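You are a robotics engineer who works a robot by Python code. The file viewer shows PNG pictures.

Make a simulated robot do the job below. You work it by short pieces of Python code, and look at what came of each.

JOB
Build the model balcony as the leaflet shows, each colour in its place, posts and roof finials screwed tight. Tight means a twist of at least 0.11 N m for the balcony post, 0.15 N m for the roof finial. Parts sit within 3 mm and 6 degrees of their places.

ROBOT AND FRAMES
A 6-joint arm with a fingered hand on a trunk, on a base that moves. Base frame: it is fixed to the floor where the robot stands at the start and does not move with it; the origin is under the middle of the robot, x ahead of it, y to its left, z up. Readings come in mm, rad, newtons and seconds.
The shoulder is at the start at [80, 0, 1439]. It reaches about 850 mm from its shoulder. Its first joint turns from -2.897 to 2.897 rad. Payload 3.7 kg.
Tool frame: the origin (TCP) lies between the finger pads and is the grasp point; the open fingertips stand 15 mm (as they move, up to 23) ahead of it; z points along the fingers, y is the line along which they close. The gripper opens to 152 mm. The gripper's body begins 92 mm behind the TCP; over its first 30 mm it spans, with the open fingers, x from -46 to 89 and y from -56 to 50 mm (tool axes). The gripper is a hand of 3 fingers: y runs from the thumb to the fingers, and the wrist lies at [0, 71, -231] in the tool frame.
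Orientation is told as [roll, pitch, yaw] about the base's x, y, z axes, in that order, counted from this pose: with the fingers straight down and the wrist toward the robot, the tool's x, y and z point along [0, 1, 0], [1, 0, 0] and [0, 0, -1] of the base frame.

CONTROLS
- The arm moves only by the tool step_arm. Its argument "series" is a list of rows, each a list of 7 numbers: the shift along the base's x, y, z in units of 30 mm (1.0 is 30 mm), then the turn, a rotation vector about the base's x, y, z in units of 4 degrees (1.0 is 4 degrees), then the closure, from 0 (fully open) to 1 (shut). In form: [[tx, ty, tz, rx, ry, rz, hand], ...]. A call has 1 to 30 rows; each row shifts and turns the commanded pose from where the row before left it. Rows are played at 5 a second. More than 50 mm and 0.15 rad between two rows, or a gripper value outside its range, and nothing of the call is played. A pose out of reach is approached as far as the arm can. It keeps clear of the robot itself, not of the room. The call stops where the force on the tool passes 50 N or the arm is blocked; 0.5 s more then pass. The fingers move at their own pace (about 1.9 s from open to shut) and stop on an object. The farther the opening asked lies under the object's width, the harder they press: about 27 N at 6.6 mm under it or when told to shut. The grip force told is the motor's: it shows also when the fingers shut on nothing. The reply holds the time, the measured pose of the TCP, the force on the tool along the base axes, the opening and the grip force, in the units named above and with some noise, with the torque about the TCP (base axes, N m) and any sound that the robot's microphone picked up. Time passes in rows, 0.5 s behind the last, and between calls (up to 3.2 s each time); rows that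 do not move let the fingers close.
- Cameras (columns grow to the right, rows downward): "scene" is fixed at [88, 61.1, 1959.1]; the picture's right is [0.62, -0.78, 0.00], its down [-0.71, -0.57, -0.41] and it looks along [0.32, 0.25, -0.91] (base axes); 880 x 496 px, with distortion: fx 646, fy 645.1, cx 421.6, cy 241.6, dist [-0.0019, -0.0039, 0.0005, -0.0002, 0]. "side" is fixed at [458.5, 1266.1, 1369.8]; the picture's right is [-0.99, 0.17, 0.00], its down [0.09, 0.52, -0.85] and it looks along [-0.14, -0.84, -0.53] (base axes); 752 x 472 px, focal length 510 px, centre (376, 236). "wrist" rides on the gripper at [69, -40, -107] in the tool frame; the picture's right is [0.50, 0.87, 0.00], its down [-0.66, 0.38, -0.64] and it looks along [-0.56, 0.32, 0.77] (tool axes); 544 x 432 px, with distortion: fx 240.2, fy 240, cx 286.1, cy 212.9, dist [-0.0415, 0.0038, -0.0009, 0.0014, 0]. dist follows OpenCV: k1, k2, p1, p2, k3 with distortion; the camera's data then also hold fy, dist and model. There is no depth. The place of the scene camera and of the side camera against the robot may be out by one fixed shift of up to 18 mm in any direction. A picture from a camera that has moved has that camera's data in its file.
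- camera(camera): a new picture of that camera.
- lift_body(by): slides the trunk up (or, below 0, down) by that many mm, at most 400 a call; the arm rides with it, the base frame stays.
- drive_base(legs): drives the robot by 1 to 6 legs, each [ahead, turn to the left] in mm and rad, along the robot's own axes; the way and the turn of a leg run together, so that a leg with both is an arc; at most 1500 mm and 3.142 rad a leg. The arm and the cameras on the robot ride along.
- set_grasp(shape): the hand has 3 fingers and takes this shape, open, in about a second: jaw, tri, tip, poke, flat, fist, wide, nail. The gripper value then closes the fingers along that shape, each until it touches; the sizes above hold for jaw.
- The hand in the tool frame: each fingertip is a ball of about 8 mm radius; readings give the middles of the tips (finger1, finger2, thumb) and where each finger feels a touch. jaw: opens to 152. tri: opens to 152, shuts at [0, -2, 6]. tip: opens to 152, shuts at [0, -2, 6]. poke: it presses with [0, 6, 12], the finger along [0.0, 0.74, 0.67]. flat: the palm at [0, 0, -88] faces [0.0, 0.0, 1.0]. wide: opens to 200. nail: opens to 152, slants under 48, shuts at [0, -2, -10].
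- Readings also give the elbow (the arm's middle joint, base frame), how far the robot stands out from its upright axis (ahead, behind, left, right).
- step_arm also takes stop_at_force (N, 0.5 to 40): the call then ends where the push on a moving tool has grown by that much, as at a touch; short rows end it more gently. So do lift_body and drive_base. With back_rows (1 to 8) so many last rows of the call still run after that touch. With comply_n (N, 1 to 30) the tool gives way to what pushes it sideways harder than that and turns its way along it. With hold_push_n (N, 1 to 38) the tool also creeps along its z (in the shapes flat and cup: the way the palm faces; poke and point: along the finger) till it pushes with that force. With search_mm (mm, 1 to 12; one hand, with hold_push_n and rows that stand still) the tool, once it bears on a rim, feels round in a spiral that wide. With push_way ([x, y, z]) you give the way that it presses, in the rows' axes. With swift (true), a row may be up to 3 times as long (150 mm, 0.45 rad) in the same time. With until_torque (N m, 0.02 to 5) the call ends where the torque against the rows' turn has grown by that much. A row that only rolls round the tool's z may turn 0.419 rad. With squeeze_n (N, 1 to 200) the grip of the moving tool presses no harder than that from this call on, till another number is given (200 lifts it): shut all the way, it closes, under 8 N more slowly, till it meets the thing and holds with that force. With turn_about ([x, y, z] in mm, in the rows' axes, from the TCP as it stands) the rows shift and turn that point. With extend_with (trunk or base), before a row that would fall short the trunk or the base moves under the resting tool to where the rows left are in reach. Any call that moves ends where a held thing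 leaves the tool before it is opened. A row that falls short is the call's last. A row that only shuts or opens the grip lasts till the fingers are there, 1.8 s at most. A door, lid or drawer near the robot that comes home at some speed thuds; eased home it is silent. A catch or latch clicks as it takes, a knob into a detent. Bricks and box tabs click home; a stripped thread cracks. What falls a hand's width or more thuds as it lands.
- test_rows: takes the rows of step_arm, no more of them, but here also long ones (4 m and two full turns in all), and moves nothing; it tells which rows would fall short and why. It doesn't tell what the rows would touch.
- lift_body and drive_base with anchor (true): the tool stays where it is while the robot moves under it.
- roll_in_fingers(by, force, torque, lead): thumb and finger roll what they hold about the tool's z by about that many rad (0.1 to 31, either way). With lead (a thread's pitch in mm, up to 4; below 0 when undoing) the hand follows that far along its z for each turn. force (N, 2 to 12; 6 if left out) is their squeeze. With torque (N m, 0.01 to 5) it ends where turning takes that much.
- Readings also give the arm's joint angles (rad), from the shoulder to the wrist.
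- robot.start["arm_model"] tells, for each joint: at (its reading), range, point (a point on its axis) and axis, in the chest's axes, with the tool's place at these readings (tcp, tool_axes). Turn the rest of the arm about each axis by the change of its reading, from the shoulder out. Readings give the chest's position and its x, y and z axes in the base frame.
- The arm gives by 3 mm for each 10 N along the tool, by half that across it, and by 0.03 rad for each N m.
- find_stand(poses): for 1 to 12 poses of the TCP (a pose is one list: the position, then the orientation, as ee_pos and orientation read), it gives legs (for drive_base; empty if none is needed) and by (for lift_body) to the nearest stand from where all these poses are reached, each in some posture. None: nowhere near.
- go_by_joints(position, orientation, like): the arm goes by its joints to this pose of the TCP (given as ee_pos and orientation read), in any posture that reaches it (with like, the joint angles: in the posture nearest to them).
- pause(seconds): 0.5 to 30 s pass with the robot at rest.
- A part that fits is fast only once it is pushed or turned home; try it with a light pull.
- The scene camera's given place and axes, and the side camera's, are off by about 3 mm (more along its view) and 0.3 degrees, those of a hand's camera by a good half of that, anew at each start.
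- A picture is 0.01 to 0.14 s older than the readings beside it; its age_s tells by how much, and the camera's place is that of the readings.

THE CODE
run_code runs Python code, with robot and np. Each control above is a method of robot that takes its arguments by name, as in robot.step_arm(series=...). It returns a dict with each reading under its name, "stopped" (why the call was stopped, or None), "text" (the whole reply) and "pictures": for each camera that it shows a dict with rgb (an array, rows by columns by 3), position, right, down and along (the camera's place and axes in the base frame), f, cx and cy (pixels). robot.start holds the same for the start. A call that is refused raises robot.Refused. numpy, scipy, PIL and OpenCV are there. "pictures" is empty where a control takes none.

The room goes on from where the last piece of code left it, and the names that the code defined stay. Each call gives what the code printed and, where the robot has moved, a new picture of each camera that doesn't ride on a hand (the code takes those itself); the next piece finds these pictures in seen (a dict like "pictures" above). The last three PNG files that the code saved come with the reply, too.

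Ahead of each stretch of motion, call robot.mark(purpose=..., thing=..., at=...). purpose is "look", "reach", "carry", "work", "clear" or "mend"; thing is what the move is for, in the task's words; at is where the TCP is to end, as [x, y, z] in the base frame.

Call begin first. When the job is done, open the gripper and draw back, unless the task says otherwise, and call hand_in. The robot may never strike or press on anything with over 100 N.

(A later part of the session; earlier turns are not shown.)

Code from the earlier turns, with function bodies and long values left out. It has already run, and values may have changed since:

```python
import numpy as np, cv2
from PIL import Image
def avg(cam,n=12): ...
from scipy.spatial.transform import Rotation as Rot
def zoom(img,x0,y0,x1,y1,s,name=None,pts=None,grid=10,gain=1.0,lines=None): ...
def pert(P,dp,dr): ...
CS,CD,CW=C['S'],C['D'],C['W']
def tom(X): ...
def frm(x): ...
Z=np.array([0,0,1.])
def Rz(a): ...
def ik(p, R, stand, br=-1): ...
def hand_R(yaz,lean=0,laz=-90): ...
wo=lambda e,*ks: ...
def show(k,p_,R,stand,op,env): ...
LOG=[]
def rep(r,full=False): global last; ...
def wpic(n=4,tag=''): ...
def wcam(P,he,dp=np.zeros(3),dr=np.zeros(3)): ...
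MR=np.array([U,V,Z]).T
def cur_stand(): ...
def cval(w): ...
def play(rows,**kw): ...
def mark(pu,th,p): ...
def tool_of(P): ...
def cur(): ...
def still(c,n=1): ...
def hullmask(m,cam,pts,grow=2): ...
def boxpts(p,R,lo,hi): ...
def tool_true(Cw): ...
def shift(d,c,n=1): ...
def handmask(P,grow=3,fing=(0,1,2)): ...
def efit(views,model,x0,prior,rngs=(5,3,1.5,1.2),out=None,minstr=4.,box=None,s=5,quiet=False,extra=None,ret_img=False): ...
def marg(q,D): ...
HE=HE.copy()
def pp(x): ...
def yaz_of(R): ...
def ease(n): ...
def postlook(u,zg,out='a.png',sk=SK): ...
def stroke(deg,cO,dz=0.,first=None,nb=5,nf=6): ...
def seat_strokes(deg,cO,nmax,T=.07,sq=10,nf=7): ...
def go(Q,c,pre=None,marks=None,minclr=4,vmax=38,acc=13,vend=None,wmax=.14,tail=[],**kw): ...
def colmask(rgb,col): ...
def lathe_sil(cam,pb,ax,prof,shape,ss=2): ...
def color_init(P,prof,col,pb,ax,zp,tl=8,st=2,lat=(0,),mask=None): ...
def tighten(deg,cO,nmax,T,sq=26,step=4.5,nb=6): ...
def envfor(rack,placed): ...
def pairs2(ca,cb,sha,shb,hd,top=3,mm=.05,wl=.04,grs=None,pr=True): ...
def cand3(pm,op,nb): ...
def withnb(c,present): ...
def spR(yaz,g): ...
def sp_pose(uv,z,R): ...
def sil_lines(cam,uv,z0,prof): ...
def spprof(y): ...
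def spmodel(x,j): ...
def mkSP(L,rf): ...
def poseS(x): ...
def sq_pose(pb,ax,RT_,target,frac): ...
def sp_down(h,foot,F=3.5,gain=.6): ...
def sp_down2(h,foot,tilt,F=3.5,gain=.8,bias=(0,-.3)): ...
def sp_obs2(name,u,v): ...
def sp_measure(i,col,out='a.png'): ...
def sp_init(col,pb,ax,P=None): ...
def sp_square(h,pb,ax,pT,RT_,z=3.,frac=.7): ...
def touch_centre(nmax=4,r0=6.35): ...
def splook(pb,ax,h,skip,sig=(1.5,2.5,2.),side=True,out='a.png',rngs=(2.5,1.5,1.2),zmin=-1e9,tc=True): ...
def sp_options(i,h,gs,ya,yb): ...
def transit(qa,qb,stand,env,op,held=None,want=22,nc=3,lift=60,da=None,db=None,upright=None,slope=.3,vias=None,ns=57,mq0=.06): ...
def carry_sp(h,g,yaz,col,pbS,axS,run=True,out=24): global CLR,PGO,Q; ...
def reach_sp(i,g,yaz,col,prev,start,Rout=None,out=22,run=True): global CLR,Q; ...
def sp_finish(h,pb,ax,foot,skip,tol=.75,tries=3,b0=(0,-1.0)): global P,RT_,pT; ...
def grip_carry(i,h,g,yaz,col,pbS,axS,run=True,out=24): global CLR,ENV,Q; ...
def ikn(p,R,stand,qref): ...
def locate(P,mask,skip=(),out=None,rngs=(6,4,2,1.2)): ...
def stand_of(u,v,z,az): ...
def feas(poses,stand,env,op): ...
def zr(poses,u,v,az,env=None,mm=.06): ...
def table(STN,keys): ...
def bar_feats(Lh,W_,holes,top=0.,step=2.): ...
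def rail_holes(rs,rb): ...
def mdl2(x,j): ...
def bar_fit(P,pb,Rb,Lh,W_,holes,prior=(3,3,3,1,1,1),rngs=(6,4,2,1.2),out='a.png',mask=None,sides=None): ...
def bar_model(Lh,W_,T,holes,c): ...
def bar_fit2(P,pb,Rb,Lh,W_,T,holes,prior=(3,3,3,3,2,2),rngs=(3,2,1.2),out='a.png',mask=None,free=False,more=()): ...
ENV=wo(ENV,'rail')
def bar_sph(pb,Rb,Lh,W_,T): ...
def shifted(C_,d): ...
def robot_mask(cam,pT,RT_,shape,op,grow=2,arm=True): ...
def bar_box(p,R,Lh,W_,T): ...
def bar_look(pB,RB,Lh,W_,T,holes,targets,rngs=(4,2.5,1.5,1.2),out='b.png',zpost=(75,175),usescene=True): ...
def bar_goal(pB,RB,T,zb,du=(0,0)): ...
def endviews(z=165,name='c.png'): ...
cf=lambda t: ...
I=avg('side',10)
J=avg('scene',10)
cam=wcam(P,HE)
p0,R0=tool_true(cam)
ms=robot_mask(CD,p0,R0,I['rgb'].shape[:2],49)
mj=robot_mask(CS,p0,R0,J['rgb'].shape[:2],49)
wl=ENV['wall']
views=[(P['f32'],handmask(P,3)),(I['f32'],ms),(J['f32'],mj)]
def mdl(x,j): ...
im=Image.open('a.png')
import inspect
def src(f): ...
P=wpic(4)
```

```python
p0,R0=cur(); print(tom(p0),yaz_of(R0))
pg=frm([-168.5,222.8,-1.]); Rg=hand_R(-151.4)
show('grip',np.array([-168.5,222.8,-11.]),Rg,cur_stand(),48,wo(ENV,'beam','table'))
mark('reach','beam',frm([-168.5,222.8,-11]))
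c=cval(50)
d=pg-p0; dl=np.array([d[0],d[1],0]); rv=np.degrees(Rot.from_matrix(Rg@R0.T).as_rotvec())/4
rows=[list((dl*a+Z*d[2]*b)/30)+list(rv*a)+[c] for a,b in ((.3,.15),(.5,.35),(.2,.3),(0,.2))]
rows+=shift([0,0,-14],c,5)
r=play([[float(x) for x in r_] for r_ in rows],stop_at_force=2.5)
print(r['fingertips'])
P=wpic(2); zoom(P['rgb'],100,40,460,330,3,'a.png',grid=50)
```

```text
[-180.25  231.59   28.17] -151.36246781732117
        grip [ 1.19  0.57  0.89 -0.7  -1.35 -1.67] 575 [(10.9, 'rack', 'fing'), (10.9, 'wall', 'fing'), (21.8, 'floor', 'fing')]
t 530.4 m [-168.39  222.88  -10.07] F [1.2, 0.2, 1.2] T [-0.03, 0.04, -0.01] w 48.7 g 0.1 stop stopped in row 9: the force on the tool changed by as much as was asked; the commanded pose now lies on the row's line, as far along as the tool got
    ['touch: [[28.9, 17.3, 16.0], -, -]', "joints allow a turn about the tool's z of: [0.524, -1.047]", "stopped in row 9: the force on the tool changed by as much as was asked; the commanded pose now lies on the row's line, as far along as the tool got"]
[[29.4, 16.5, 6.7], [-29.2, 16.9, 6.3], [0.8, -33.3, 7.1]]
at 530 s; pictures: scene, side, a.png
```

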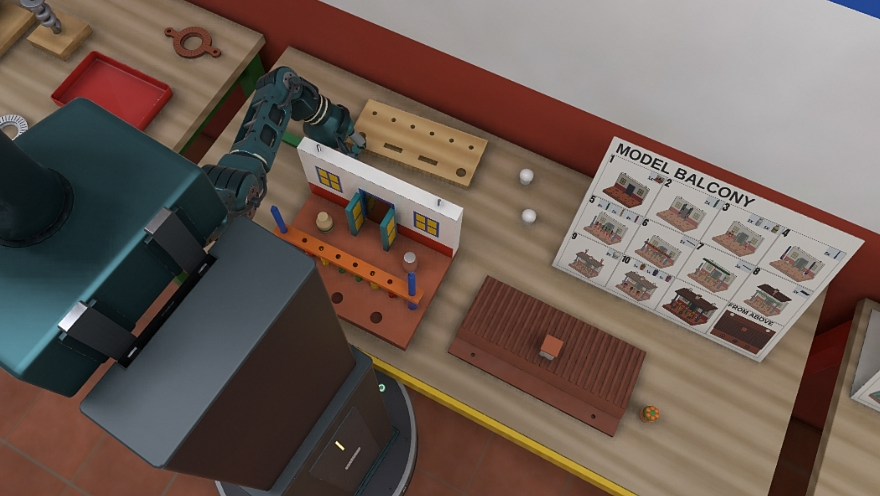

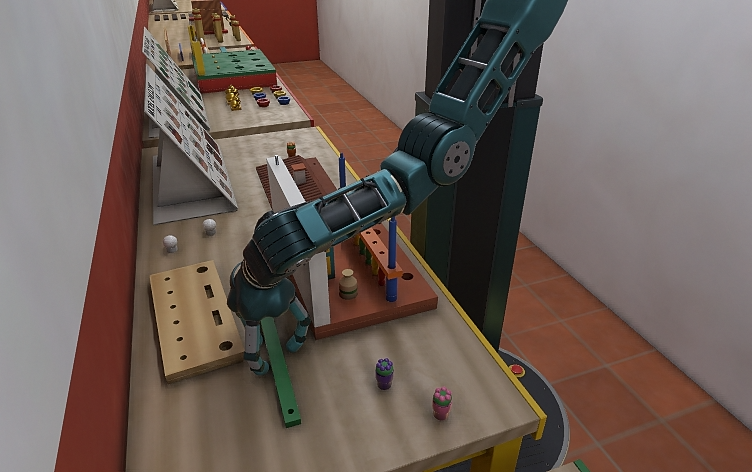

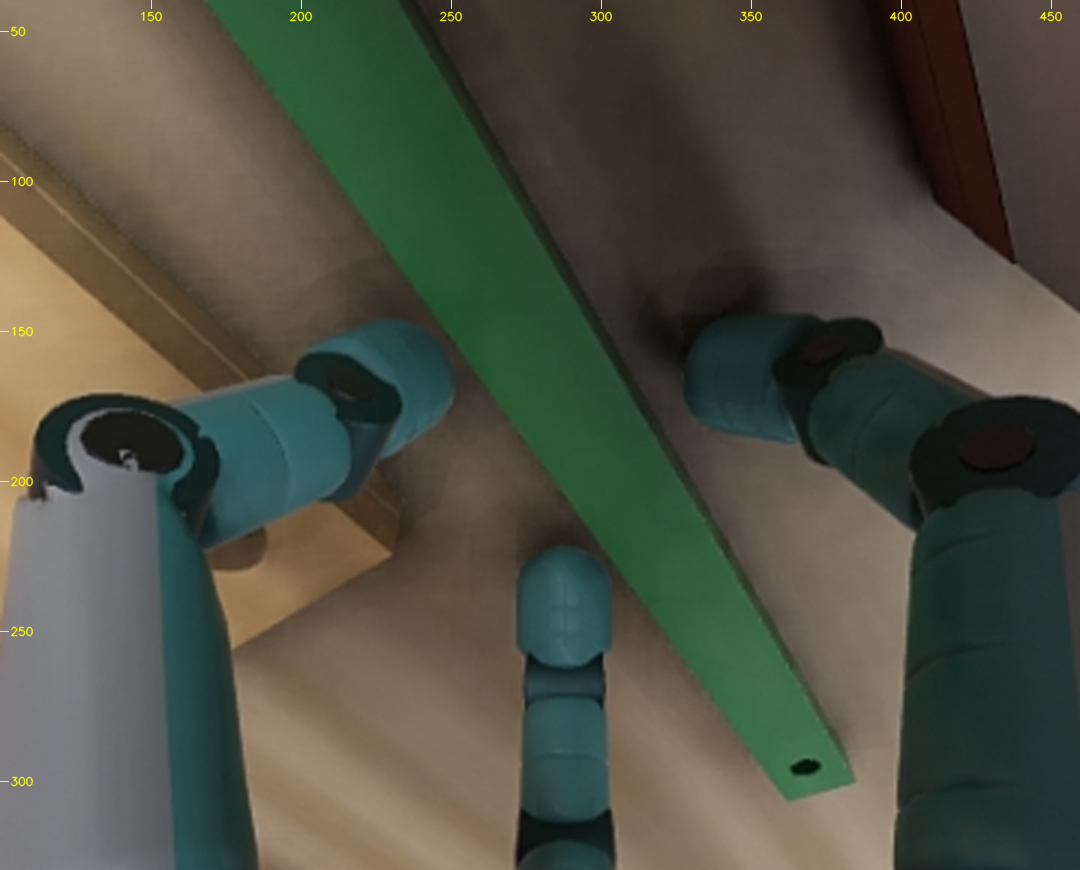

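```python
p0,R0=tool_of(P)
pb0=R0.T@(frm([-161.9+2.5,215.6,-15.8+1.5])-p0); Rb0=R0.T@MR@Rz(np.radians(-1.38))
pB,RB=bar_fit2(P,pb0,Rb0,150.6,21.1,12.,[(-134.4,4.15),(134.4,4.15)],rngs=(6,4,2,1.2),out='a.png')
print('beam in tool',pB,'model',tom(p0+R0@pB),np.degrees(Rot.from_matrix(MR.T@R0@RB).as_rotvec()))
print('tips in beam frame',(np.array(last['fingertips'])-pB)@RB)
```

```text
efit n 192 med 0.09 inl 1.00 x [2.87 0.59 0.58 0.73 0.11 0.01] sd [0.73 0.16 0.33 0.56 0.11 0.03]
beam in tool [12.2  -5.26  3.05] model [-156.51  216.12  -13.72] [ 0.73  0.1  -1.37]
tips in beam frame [[-10.24 -25.81  -3.34]
 [-39.88  24.74  -3.65]
 [ 18.6   23.84  -4.32]]
at 530 s; pictures: a.png
```

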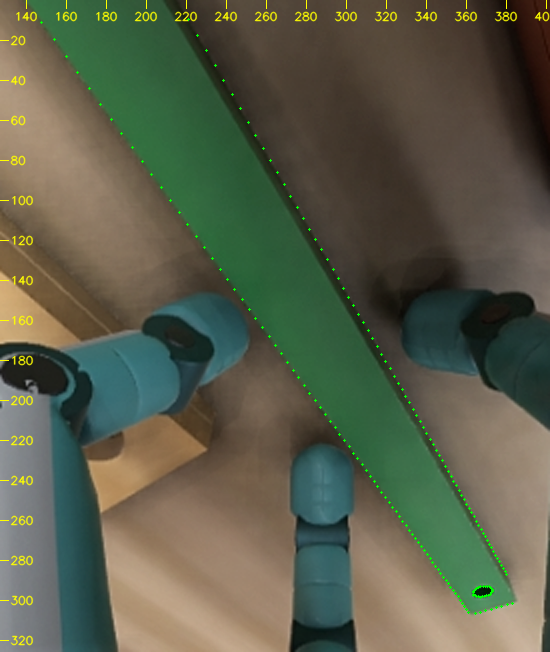

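```python
rows=shift(MR@np.array([0.5,-1.2,0.3]),cval(40))+still(cval(34))+still(cval(26),3)
r=play(rows); print(r['fingertips'])
P=wpic(4); p0,R0=tool_of(P)
pB2,RB2=bar_fit2(P,pB+R0.T@MR@np.array([-.5,1.2,-.3]),RB,150.6,21.1,12.,[(-134.4,4.15),(134.4,4.15)],rngs=(6,4,2,1.2),out='a.png')
print('beam in tool',pB2,'model',tom(p0+R0@pB2),np.degrees(Rot.from_matrix(MR.T@R0@RB2).as_rotvec()))
print('tips in beam frame',(np.array(last['fingertips'])-pB2)@RB2)
```

```text
t 532.4 m [-167.75  221.52   -9.07] F [-0.9, -0.4, 1.8] T [-0.05, 0.0, -0.08] w 27.5 g 8.4 stop None
    ['mean force: [-0.12, 0.02, 0.55]', 'touch: [[19.0, 10.8, 6.7], [-3.9, 7.8, 9.0], [4.3, -9.0, 6.1]]', "joints allow a turn about the tool's z of: [0.524, -1.047]"]
[[23.6, 13.6, 6.8], [-9.5, 5.4, 1.1], [-0.7, -10.7, -0.2]]
  efit n 140 med 0.11 inl 0.94 x [-18.16   2.22 -13.44 -27.21   0.3    1.69] sd [1.52 0.06 0.68 1.6  0.16 0.09]
beam in tool [-0.25  9.17 16.73] model [-175.32  218.72  -27.77] [-26.42   0.72   0.33]
tips in beam frame [[  7.32 -25.13  -1.31]
 [ -1.3    1.93  18.4 ]
 [ 17.03   1.17  19.75]]
at 532 s; pictures: scene, side, a.png
```

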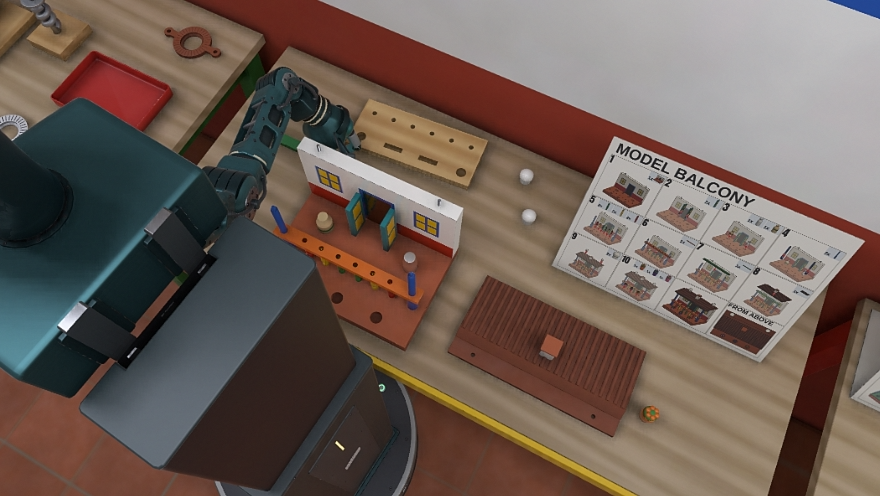

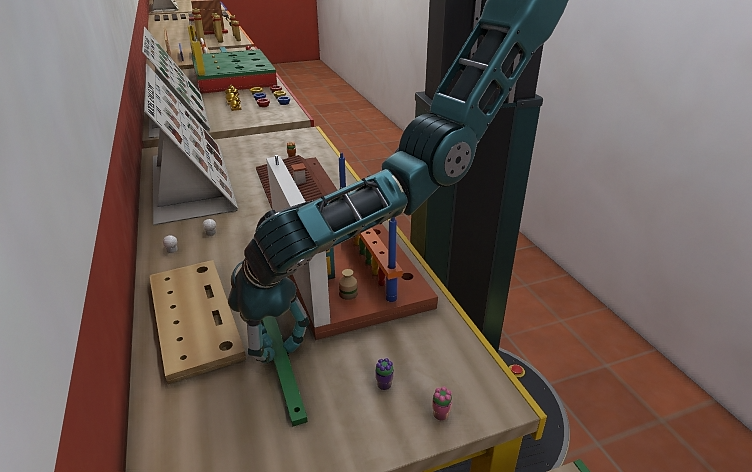

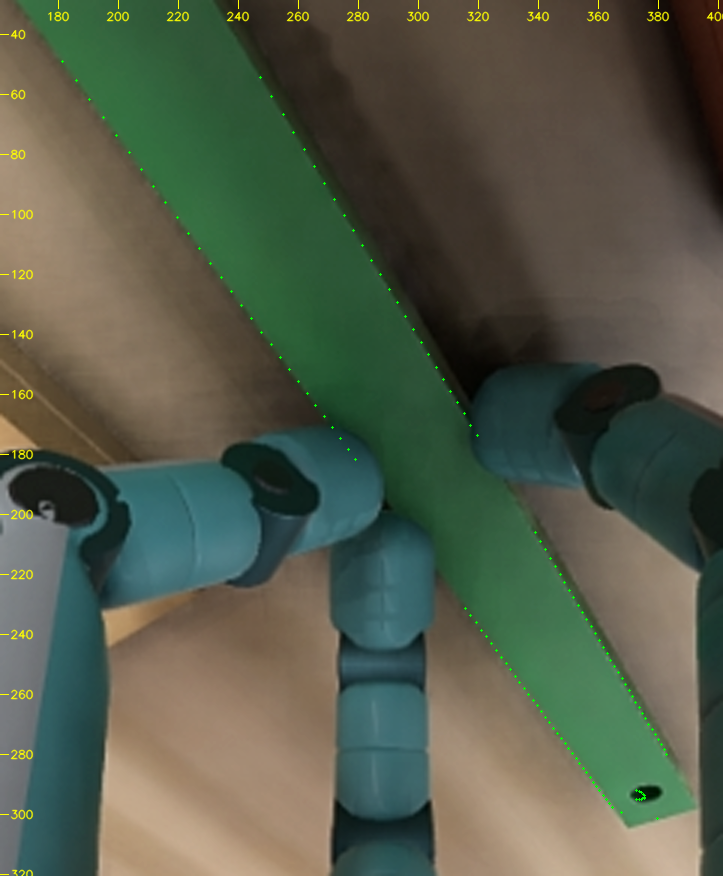

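```python
for i,l in enumerate(LOG[-40:]):
    print(len(LOG)-40+i,l['time_s'],l['gripper_width'],l['grasp_force'],l['fingertips'],[x for x in l['text'].split('\n') if x.startswith('touch')])
best=[]
for dv in(-6,-4,-2):
  for rl in (0,10):
    pi=pB+RB@np.array([-.5,1.2+dv,0]); Ri=RB@Rot.from_rotvec(np.radians([rl,0,1.5])).as_matrix()
    a,b=bar_fit2(P,pi,Ri,150.6,21.1,12.,[(-134.4,4.15),(134.4,4.15)],prior=(.7,3,2,6,1,2),rngs=(5,3,2,1.2),out='a.png')
    print('   ',dv,rl,'model',tom(p0+R0@a),np.degrees(Rot.from_matrix(MR.T@R0@b).as_rotvec()))
zoom(P['rgb'],200,100,420,330,5,'b.png',grid=20,gain=1.5)
```

```text
120 444.9 21.0 0.1 [[15.7, 9.2, 5.8], [-16.3, 9.6, 5.5], [0.3, -17.2, 6.3]] []
121 448.9 24.1 0.1 [[18.0, 9.5, 5.8], [-18.1, 9.9, 6.2], [-0.1, -19.9, 5.8]] []
122 450.3 9.5 10.0 [[11.2, 6.2, 4.4], [-10.5, 7.3, 5.6], [0.0, -11.0, 6.3]] ['touch: [[5.9, 3.1, 4.8], [-6.0, 4.0, 5.9], [-0.3, -4.9, 6.3]]']
123 455.0 9.2 9.8 [[11.2, 6.2, 4.4], [-10.5, 7.3, 5.6], [-0.2, -10.3, 5.7]] ['touch: [[5.9, 3.3, 5.3], [-6.3, 3.4, 5.8], [-0.1, -5.1, 6.0]]']
124 455.7 10.0 9.7 [[11.2, 6.2, 4.4], [-11.7, 6.0, 4.6], [-0.2, -10.5, 5.8]] ['touch: [[6.0, 4.0, 5.2], [-6.4, 4.2, 4.8], [0.1, -5.7, 6.2]]']
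125 456.2 10.0 10.0 [[11.2, 6.2, 4.4], [-11.7, 6.0, 4.6], [-0.2, -10.5, 5.8]] ['touch: [[5.6, 4.1, 5.1], [-5.8, 4.4, 5.0], [0.4, -5.5, 5.7]]']
126 458.7 10.5 9.7 [[11.2, 6.2, 4.4], [-11.7, 6.0, 4.6], [0.4, -11.3, 5.3]] ['touch: [[5.7, 3.4, 4.4], [-6.2, 4.2, 4.5], [-0.2, -5.0, 5.1]]']
127 459.9 20.5 0.1 [[14.7, 7.8, 4.6], [-14.2, 9.3, 6.8], [-0.2, -17.3, 6.0]] []
128 464.1 25.2 0.1 [[17.1, 10.0, 6.0], [-17.7, 10.7, 6.4], [-0.7, -20.4, 5.6]] []
129 465.6 10.2 10.4 [[9.9, 6.9, 6.5], [-11.3, 7.1, 5.0], [-0.2, -12.0, 5.5]] ['touch: [[3.6, 3.4, 5.9], [-7.2, 3.7, 4.6], [0.3, -5.8, 5.3]]']
130 470.3 10.2 10.9 [[9.0, 4.5, 5.4], [-11.3, 7.1, 5.0], [-0.2, -12.0, 5.5]] ['touch: [[4.5, 3.2, 6.2], [-6.7, 3.6, 4.7], [0.7, -6.6, 5.1]]']
131 471.2 10.1 10.4 [[10.6, 6.1, 5.3], [-11.3, 7.1, 5.0], [-0.2, -12.0, 5.5]] ['touch: [[4.6, 3.4, 5.8], [-7.7, 4.0, 4.9], [0.0, -7.0, 5.3]]']
132 471.9 10.1 9.8 [[10.6, 6.1, 5.3], [-11.3, 7.1, 5.0], [-0.2, -12.0, 5.5]] ['touch: [[3.5, 3.2, 5.5], [-6.7, 4.1, 4.7], [0.2, -6.8, 6.2]]']
133 474.3 11.4 10.5 [[9.3, 5.1, 6.3], [-11.3, 7.1, 5.0], [0.2, -11.5, 3.7]] ['touch: [[3.6, 3.2, 6.7], [-7.5, 3.8, 5.8], [-0.3, -7.1, 5.0]]']
134 475.6 20.5 0.0 [[15.4, 8.8, 5.9], [-14.9, 8.7, 4.6], [-0.1, -17.3, 6.2]] []
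135 479.7 24.6 0.0 [[18.0, 10.0, 5.8], [-17.5, 9.6, 5.8], [-0.3, -19.5, 6.4]] []
136 481.3 12.2 10.3 [[11.0, 7.1, 5.3], [-9.1, 6.7, 5.2], [0.0, -12.2, 5.4]] ['touch: [[7.0, 3.9, 4.1], [-4.5, 2.6, 6.6], [0.9, -7.3, 4.8]]']
137 485.9 12.1 10.0 [[10.7, 5.9, 5.3], [-9.8, 6.4, 6.2], [0.0, -12.2, 5.4]] ['touch: [[5.8, 3.6, 3.6], [-3.6, 3.0, 7.0], [1.1, -7.1, 5.0]]']
138 486.9 12.1 9.8 [[11.3, 6.7, 4.9], [-9.8, 6.4, 6.2], [0.0, -12.2, 5.4]] ['touch: [[6.1, 4.4, 4.9], [-4.2, 2.8, 7.3], [0.4, -6.8, 5.0]]']
139 489.8 12.2 10.3 [[11.0, 5.9, 5.0], [-10.6, 4.1, 5.5], [0.0, -12.2, 5.4]] ['touch: [[5.7, 3.6, 5.3], [-4.5, 2.9, 6.3], [0.7, -7.3, 4.9]]']
140 491.1 20.9 0.1 [[14.9, 9.3, 6.3], [-15.2, 8.7, 5.1], [0.3, -18.4, 6.2]] []
141 494.5 52.4 0.0 [[31.1, 17.6, 6.1], [-30.9, 17.4, 5.8], [-0.6, -35.5, 5.5]] []
142 498.4 52.4 0.1 [[31.1, 17.6, 6.1], [-30.9, 17.4, 5.8], [-0.6, -35.5, 5.5]] []
143 500.3 52.3 0.0 [[31.1, 17.6, 6.1], [-30.9, 17.4, 5.8], [-0.6, -35.5, 5.5]] []
144 501.2 52.6 0.2 [[30.0, 17.8, 6.1], [-30.9, 17.4, 5.8], [-0.6, -35.5, 5.5]] ['touch: [[31.3, 16.0, 15.7], [-31.0, 15.1, 16.1], [0.9, -37.5, 16.0]]']
145 502.3 36.0 15.7 [[23.9, 13.9, 6.3], [-13.4, 7.8, 2.5], [-0.3, -18.0, 2.2]] ['touch: [[19.6, 11.6, 7.3], [-9.3, 11.2, 6.9], [5.3, -15.6, 3.6]]']
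146 504.2 36.1 12.2 [[24.6, 13.9, 5.0], [-15.5, 7.6, 1.3], [-0.1, -19.2, 2.2]] ['touch: [[19.2, 12.4, 5.4], [-8.5, 11.0, 5.9], [5.0, -16.4, 2.9]]']
147 506.9 35.6 10.9 [[24.6, 13.9, 5.0], [-15.5, 7.6, 1.3], [-0.1, -19.2, 2.2]] ['touch: [[19.4, 12.4, 5.9], [-10.1, 11.3, 4.7], [5.0, -15.9, 2.8]]']
148 509.9 35.6 10.3 [[24.6, 13.9, 5.0], [-15.3, 7.7, 3.9], [-0.1, -19.2, 2.2]] ['touch: [[20.1, 11.7, 5.7], [-9.0, 10.8, 4.7], [4.8, -15.4, 3.7]]']
149 511.5 35.6 10.9 [[24.6, 13.9, 5.0], [-15.3, 7.7, 3.9], [-0.1, -19.2, 2.2]] ['touch: [[19.7, 11.9, 6.0], [-8.4, 10.5, 5.0], [5.1, -16.6, 2.4]]']
150 512.1 35.6 10.1 [[24.6, 13.9, 5.0], [-15.3, 7.7, 3.9], [-0.1, -19.2, 2.2]] ['touch: [[20.5, 11.9, 5.6], [-9.5, 11.3, 5.2], [4.8, -15.9, 2.8]]']
151 512.5 35.6 10.3 [[24.6, 13.9, 5.0], [-15.3, 7.7, 3.9], [-0.1, -19.2, 2.2]] ['touch: [[20.1, 11.6, 5.7], [-9.0, 11.8, 5.2], [5.1, -16.1, 3.1]]']
152 514.2 35.6 10.8 [[24.6, 13.9, 5.0], [-15.3, 7.7, 3.9], [-0.1, -19.2, 2.2]] ['touch: [[19.9, 11.9, 5.7], [-9.8, 11.2, 5.3], [5.0, -16.3, 2.5]]']
153 518.4 35.6 10.7 [[24.6, 13.9, 5.0], [-15.3, 7.7, 3.9], [-0.1, -19.2, 2.2]] ['touch: [[19.4, 11.6, 6.8], [-8.9, 10.7, 4.7], [4.7, -16.2, 2.5]]']
154 521.1 35.8 10.8 [[24.6, 13.9, 5.0], [-15.2, 8.5, 2.2], [-0.1, -19.2, 2.2]] ['touch: [[20.1, 12.2, 5.7], [-8.9, 11.6, 6.8], [4.7, -14.7, 2.8]]']
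155 522.1 54.7 0.0 [[32.5, 17.8, 7.0], [-32.5, 18.7, 7.2], [-0.6, -36.5, 6.8]] []
156 525.6 48.5 0.1 [[29.1, 17.0, 7.3], [-29.2, 16.9, 6.3], [0.8, -33.3, 7.1]] []
157 527.5 48.5 0.0 [[29.1, 17.0, 7.3], [-29.2, 16.9, 6.3], [0.8, -33.3, 7.1]] []
158 530.4 48.7 0.1 [[29.4, 16.5, 6.7], [-29.2, 16.9, 6.3], [0.8, -33.3, 7.1]] ['touch: [[28.9, 17.3, 16.0], -, -]']
159 532.4 27.5 8.4 [[23.6, 13.6, 6.8], [-9.5, 5.4, 1.1], [-0.7, -10.7, -0.2]] ['touch: [[19.0, 10.8, 6.7], [-3.9, 7.8, 9.0], [4.3, -9.0, 6.1]]']
  efit n 155 med 0.10 inl 0.99 x [ 0.02  1.22 -0.46 -0.97  0.1  -0.09] sd [0.52 0.14 0.31 0.53 0.12 0.04]
    -6 0 model [-157.3   211.11  -14.6 ] [-0.19  0.19 -0.01]
  efit n 158 med 0.09 inl 0.99 x [  0.23   1.18  -0.88 -11.42   0.37  -0.06] sd [0.61 0.02 0.4  0.75 0.12 0.02]
    -6 10 model [-157.09  211.21  -14.8 ] [-0.64  0.33  0.05]
  efit n 165 med 0.12 inl 0.91 x [-0.94 -0.75 -2.13 11.25  0.49 -0.03] sd [0.66 0.18 0.46 0.49 0.14 0.03]
    -4 0 model [-158.21  211.16  -16.27] [12.04  0.58  0.05]
  efit n 158 med 0.09 inl 0.99 x [  0.21  -0.79  -0.54 -11.42   0.38  -0.06] sd [0.61 0.02 0.4  0.75 0.12 0.02]
    -4 10 model [-157.06  211.21  -14.81] [-0.64  0.34  0.05]
  efit n 165 med 0.12 inl 0.91 x [-0.96 -2.75 -2.14 11.26  0.49 -0.03] sd [0.66 0.17 0.46 0.49 0.14 0.03]
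    -2 0 model [-158.18  211.16  -16.27] [12.04  0.59  0.05]
  efit n 158 med 0.09 inl 0.99 x [  0.18  -2.76  -0.2  -11.43   0.38  -0.06] sd [0.61 0.02 0.4  0.75 0.12 0.02]
    -2 10 model [-157.04  211.22  -14.81] [-0.64  0.34  0.06]
at 532 s; pictures: a.png, b.png
```

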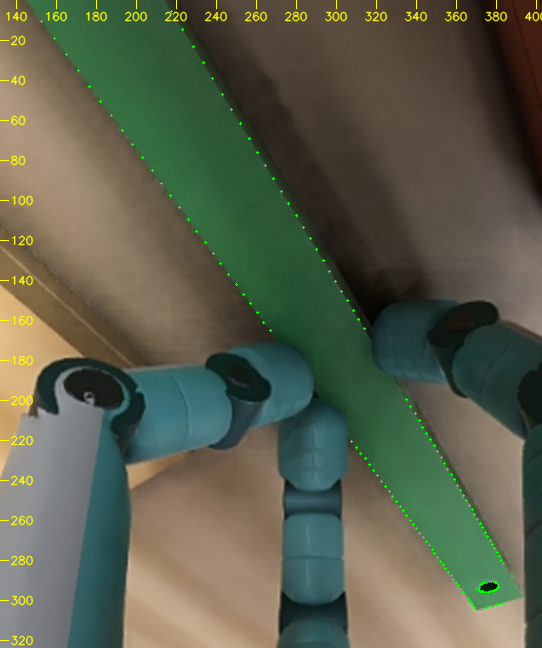

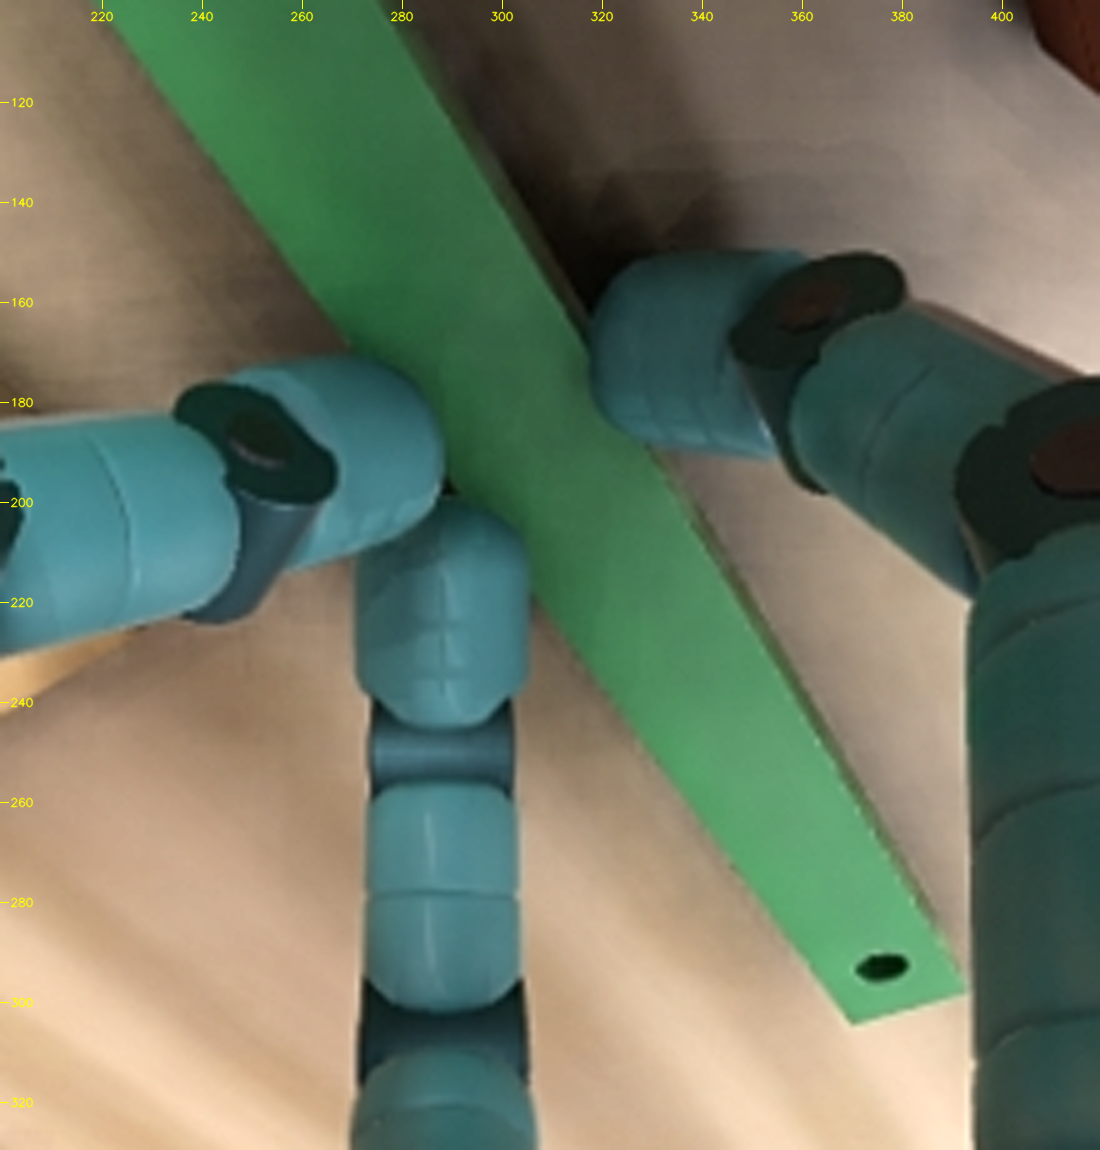

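```python
pB,RB=a,b
ENV0b=ENV.pop('beam')
mark('carry','beam',frm([-10.5,10.3,178]))
c=cval(26)
r=play([[0,0,float(x/30),0,0,0,c] for x in (1.5,3,4,3.5)]); print(r['fingertips'])
P=wpic(4); p0,R0=tool_of(P)
for rl in (0,-10):
    a,b=bar_fit2(P,pB,RB@Rot.from_rotvec(np.radians([rl,0,0])).as_matrix(),150.6,21.1,12.,[(-134.4,4.15),(134.4,4.15)],prior=(.7,3,2,6,2,2),rngs=(5,3,2,1.2),out='a.png')
    print('   ',rl,'model',tom(p0+R0@a),np.degrees(Rot.from_matrix(MR.T@R0@b).as_rotvec()))
zoom(P['rgb'],200,100,420,330,4,'b.png',grid=20,gain=1.5)
```

```text
t 533.7 m [-168.63  222.72    2.93] F [0.1, 0.6, -1.1] T [0.0, 0.04, 0.03] w 29.2 g 13.1 stop None
    ['touch: [[17.6, 10.5, 7.0], [-7.5, 9.5, 9.2], [3.4, -11.8, 10.0]]', "joints allow a turn about the tool's z of: [0.524, -1.047]"]
[[21.2, 13.7, 5.9], [-10.7, 6.2, 2.4], [0.2, -13.7, 1.0]]
  efit n 153 med 0.09 inl 1.00 x [-1.47  2.66 -1.77 -8.31  0.21  1.39] sd [0.48 0.12 0.19 0.65 0.1  0.05]
    0 model [-160.27  213.82   -5.76] [-8.99  0.63  1.45]
  efit n 138 med 0.16 inl 0.86 x [-2.3  -1.    4.49  5.23 -2.54 -0.13] sd [0.54 0.21 0.25 0.78 0.12 0.05]
    -10 model [-161.04  211.03    0.65] [-5.45 -2.13  0.15]
at 534 s; pictures: scene, side, a.png, b.png
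```

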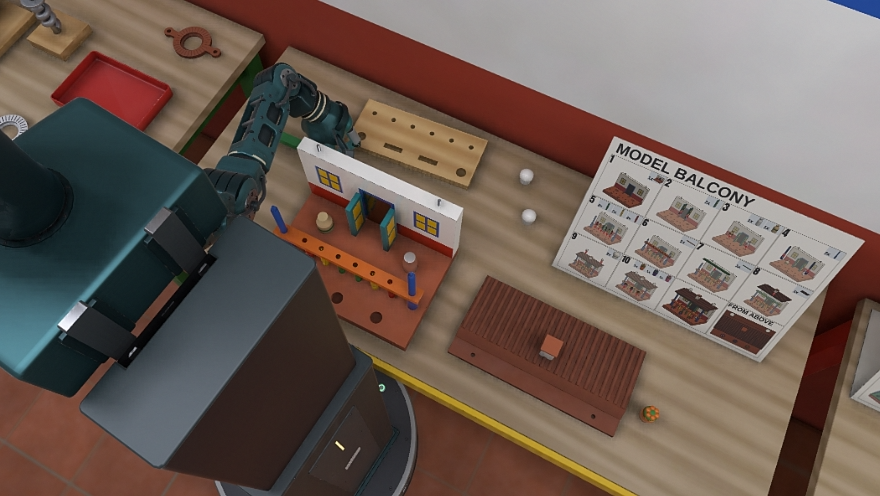

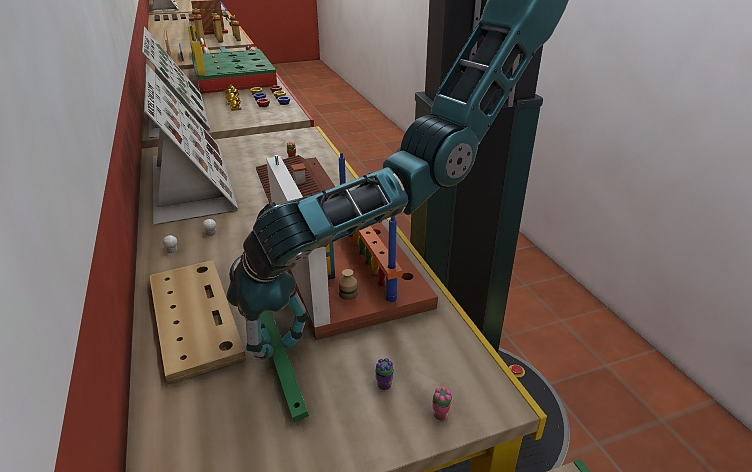

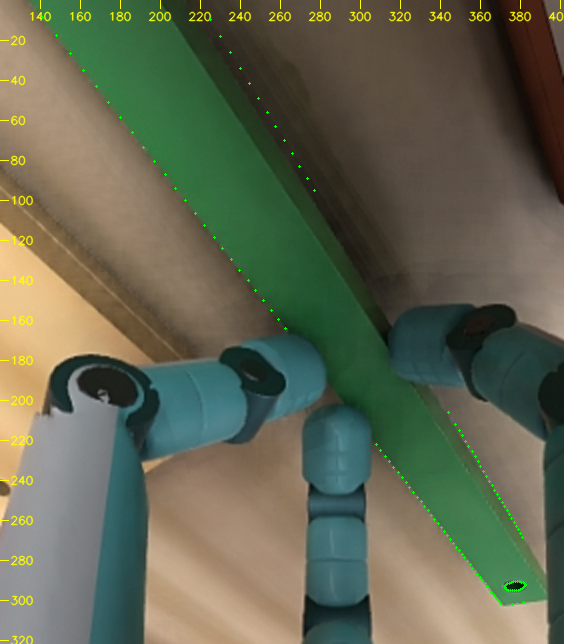

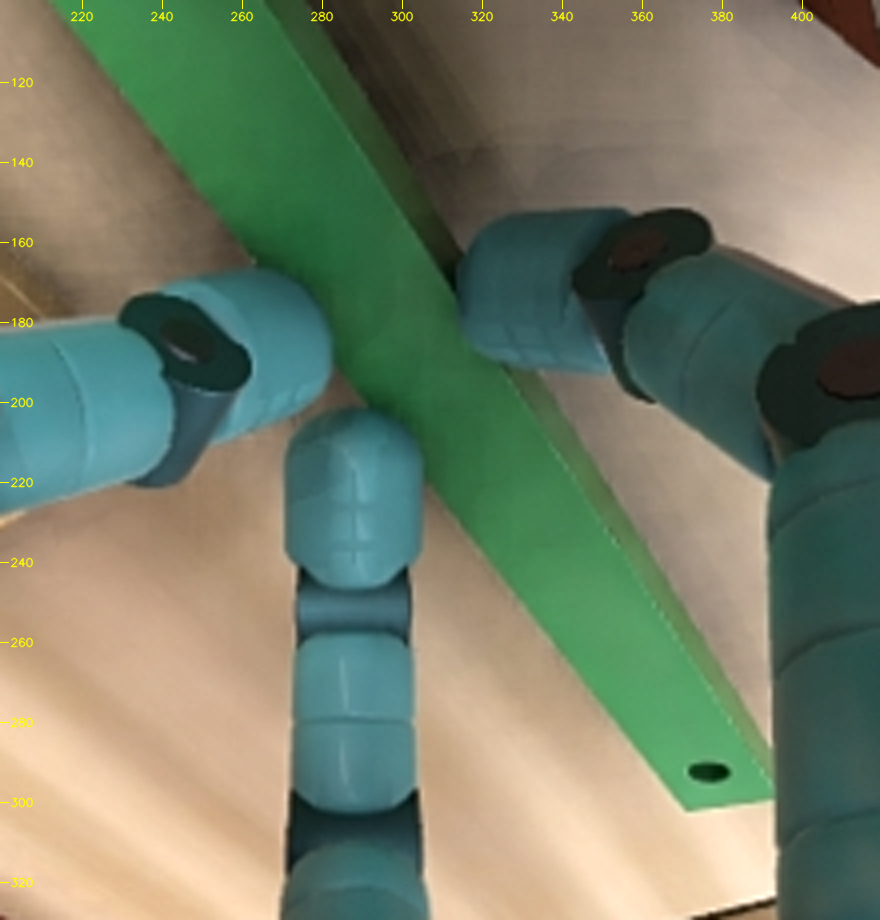

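```python
BH=[(-134.4,4.15),(134.4,4.15)]
def bfit(P,pB,RB,out=None):
    a,b=bar_fit2(P,pB,RB,150.6,21.1,12.,BH,prior=(.7,3,2,6,2,2),rngs=(4,3,2,1.2),out=out); p0,R0=tool_of(P)
    print('    in tool',a,'model',tom(p0+R0@a),np.degrees(Rot.from_matrix(MR.T@R0@b).as_rotvec())); return a,b
pB,RB=bfit(P,pB,RB); P1=P
for k in range(2):
    t0=robot.camera(camera='wrist')['time_s']
    for j in range(12): rr=robot.camera(camera='wrist')
    print(t0,rr['time_s'],[l for l in rr['text'].split('\n') if l.startswith(('touch','grasp','gripper','fingertips'))])
    P=wpic(4); pB,RB=bfit(P,pB,RB,'a.png')
print(np.abs(P['f32']-P1['f32'])[150:310,240:400].mean())
```

```text
efit n 153 med 0.09 inl 1.00 x [-1.5   2.66 -1.76 -8.29  0.2   1.39] sd [0.48 0.12 0.19 0.65 0.11 0.05]
    in tool [12.04 -3.24  5.55] model [-160.29  213.82   -5.75] [-8.97  0.62  1.44]
Traceback (most recent call last):
  File "code194", line 7, in <module>
    t0=robot.camera(camera='wrist')['time_s']
       ~~~~~~~~~~~~~~~~~~~~~~~~~~~~^^^^^^^^^^
KeyError: 'time_s'
at 534 s; pictures: none, as the robot has not moved
```

```python
r=rep(robot.pause(seconds=2)); print(r['fingertips'])
P=wpic(4); pB,RB=bfit(P,pB,RB,'a.png')
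print(np.abs(P['f32']-P1['f32'])[150:310,240:400].mean())
```

```text
t 535.7 m [-168.57  222.51    2.93] F [-0.5, -0.7, -0.5] T [0.0, 0.02, 0.03] w 29.7 g 14.7 stop None
    ['mean force: [-0.02, -0.06, -0.58]', 'touch: [[17.4, 10.2, 6.8], [-6.6, 9.4, 10.1], [4.8, -13.0, 10.1]]']
[[21.2, 13.7, 5.9], [-12.3, 7.4, 1.7], [0.2, -13.7, 1.0]]
  efit n 148 med 0.08 inl 0.99 x [-0.52 -0.01 -0.1   0.8   0.94  0.14] sd [0.48 0.17 0.2  0.74 0.11 0.06]
    in tool [11.82 -2.76  5.65] model [-160.76  213.6    -5.84] [-8.18  1.59  1.48]
3.8186133
at 536 s; pictures: scene, side, a.png
```

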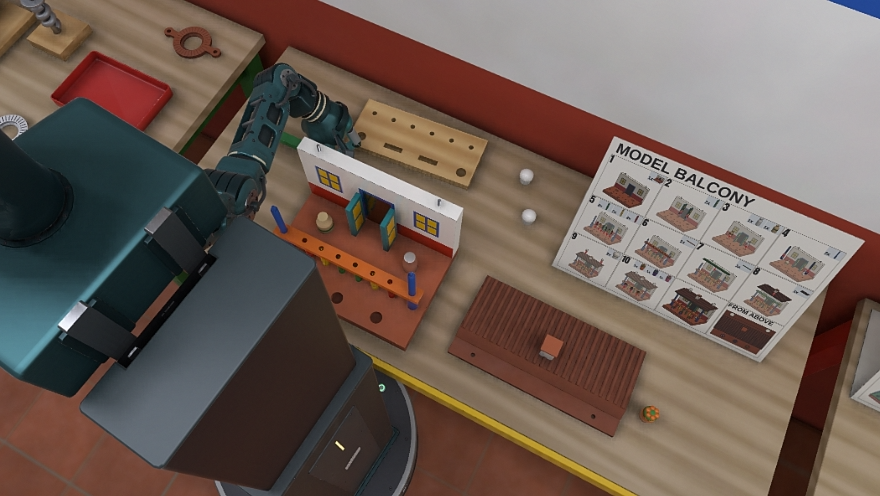

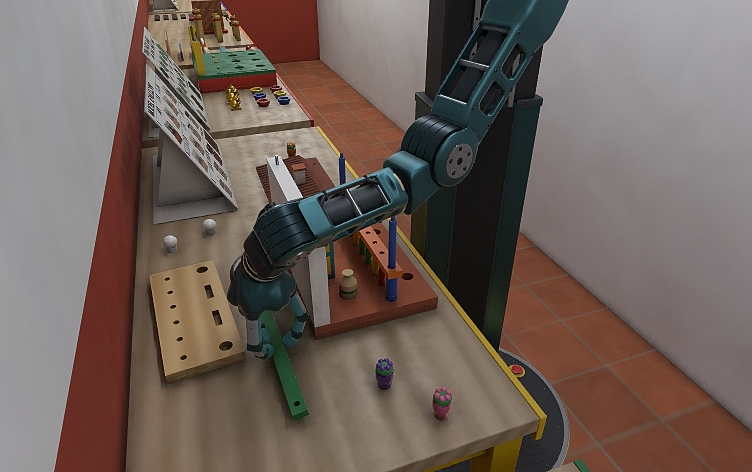

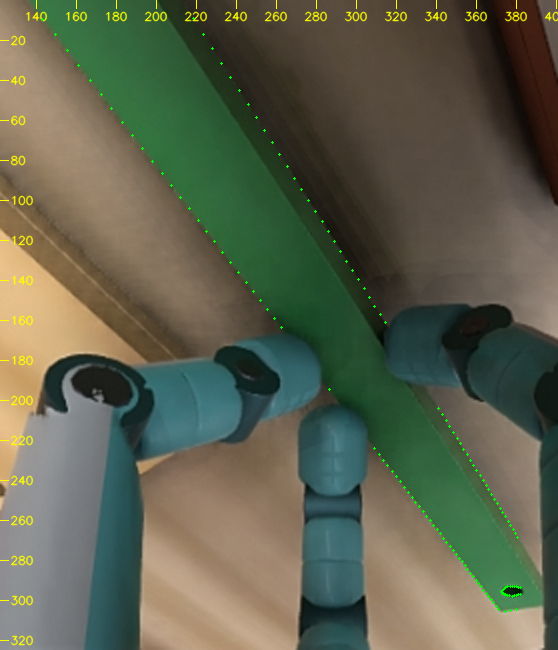

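```python
for k in range(2):
    r=rep(robot.pause(seconds=2.5)); print(r['fingertips'])
    P=wpic(4); pB,RB=bfit(P,pB,RB,'a.png')
```

```text
t 538.2 m [-168.57  222.51    2.93] F [1.2, -0.3, -0.5] T [-0.03, -0.01, -0.02] w 28.4 g 11.7 stop None
    ['mean force: [0.19, -0.05, -0.58]', 'touch: [[17.5, 10.0, 7.6], [-6.5, 9.1, 10.3], [4.9, -12.5, 10.3]]']
[[21.2, 13.7, 5.9], [-12.3, 7.4, 1.7], [0.7, -13.5, 1.7]]
  efit n 147 med 0.07 inl 1.00 x [-0.58  0.29 -0.48 -1.37  0.4   0.02] sd [0.47 0.16 0.18 0.75 0.11 0.06]
    in tool [11.36 -2.33  6.15] model [-161.36  213.8    -6.44] [-9.56  1.97  1.5 ]
t 540.7 m [-168.57  222.51    2.83] F [0.1, 0.4, -1.1] T [0.03, -0.02, 0.0] w 29.1 g 14.0 stop None
    ['mean force: [0.02, 0.06, -0.49]', 'touch: [[17.1, 9.4, 6.4], [-6.9, 9.1, 9.6], [5.5, -13.5, 10.4]]']
[[21.2, 13.7, 5.9], [-12.3, 7.4, 1.7], [0.7, -13.5, 1.7]]
  efit n 149 med 0.08 inl 0.99 x [-0.19 -0.09  0.21  0.42 -0.42 -0.06] sd [0.48 0.16 0.18 0.76 0.1  0.05]
    in tool [11.32 -2.15  5.93] model [-161.54  213.74   -6.22] [-9.13  1.55  1.47]
at 541 s; pictures: scene, side, a.png
```

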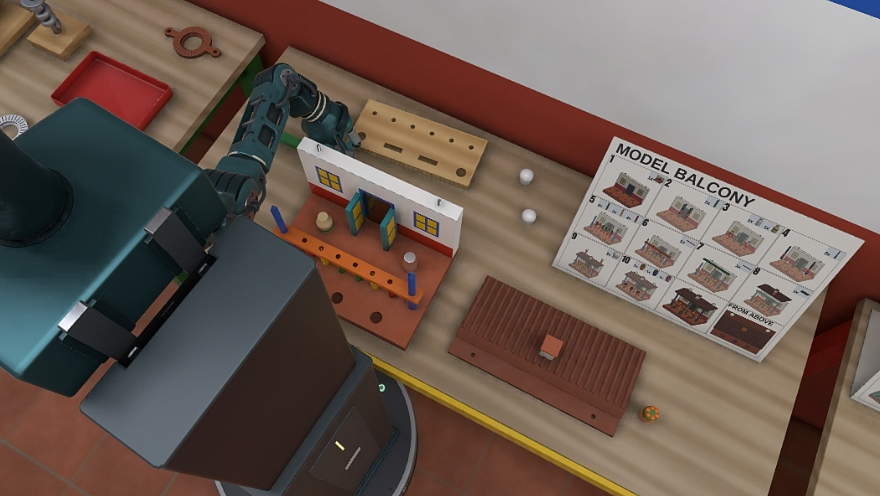

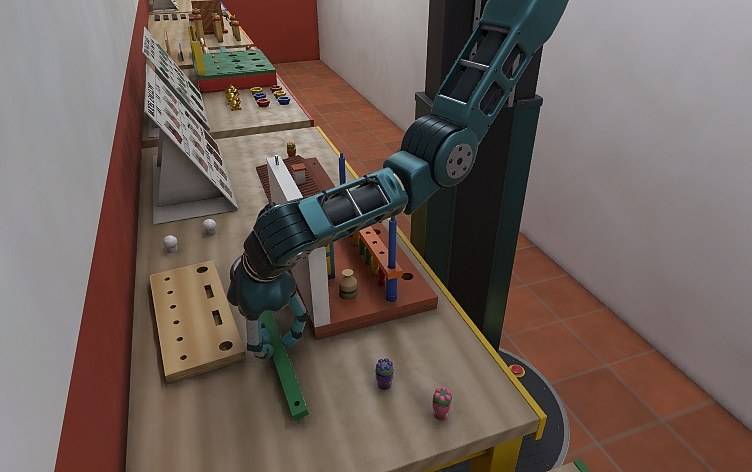

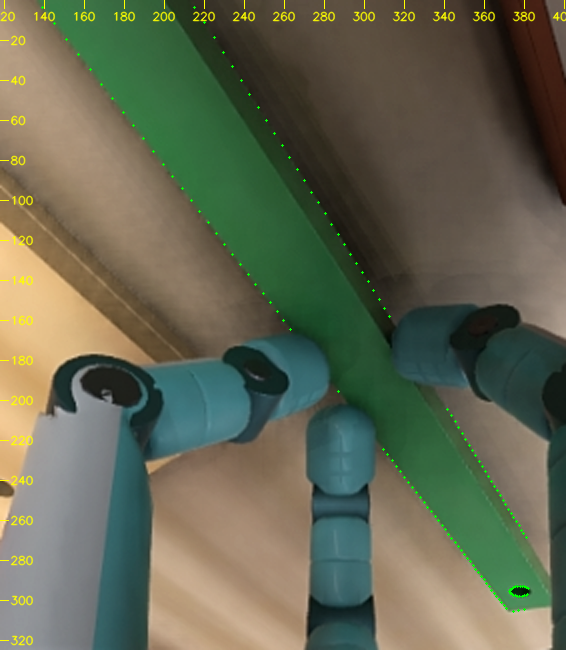

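```python
TB=11.
st=cur_stand(); p0,R0=cur()
heldB=bar_sph(pB,RB,151,21.1,12.)
pH,RH=bar_goal(pB,RB,TB,182.); pF,RF=bar_goal(pB,RB,TB,160.)
print(tom(pH),yaz_of(RH),np.degrees(np.arccos(-RH[2,2])))
for dz in (60,80,100,118,135):
    s2=(st[0]+Z*dz,st[1]); print(dz,[ (round(float(marg(ik(p,R,s2)[0][None],np.array([ik(p,R,s2)[3]]))[0]),2)) for p,R in ((pH,RH),(pF,RF),(frm([-60,100,235]),RH),(frm([-150,215,225]),RH))])
s2=(st[0]+Z*118,st[1]); show('place',tom(pF),RF,s2,30,ENV); show('place open',tom(pF),RF,s2,50,ENV)
```

```text
[ -7.25   8.07 200.1 ] -153.30345455773033 9.258078045456994
60 [0.11, 0.17, 0.14, 0.23]
80 [0.16, 0.23, 0.2, 0.27]
100 [0.22, 0.29, 0.26, 0.32]
118 [0.28, 0.35, 0.31, 0.36]
135 [0.33, 0.4, 0.36, 0.41]
       place [ 1.59 -0.25  2.22 -0.58 -1.4  -2.18] 338 [(70.4, 'D0', 'fing'), (74.1, 'D1', 'fing'), (83.7, 'wall', 'fing')]
  place open [ 1.59 -0.25  2.22 -0.58 -1.4  -2.18] 338 [(67.3, 'D0', 'fing'), (70.6, 'D1', 'fing'), (80.1, 'wall', 'fing')]
at 541 s; pictures: none, as the robot has not moved
```

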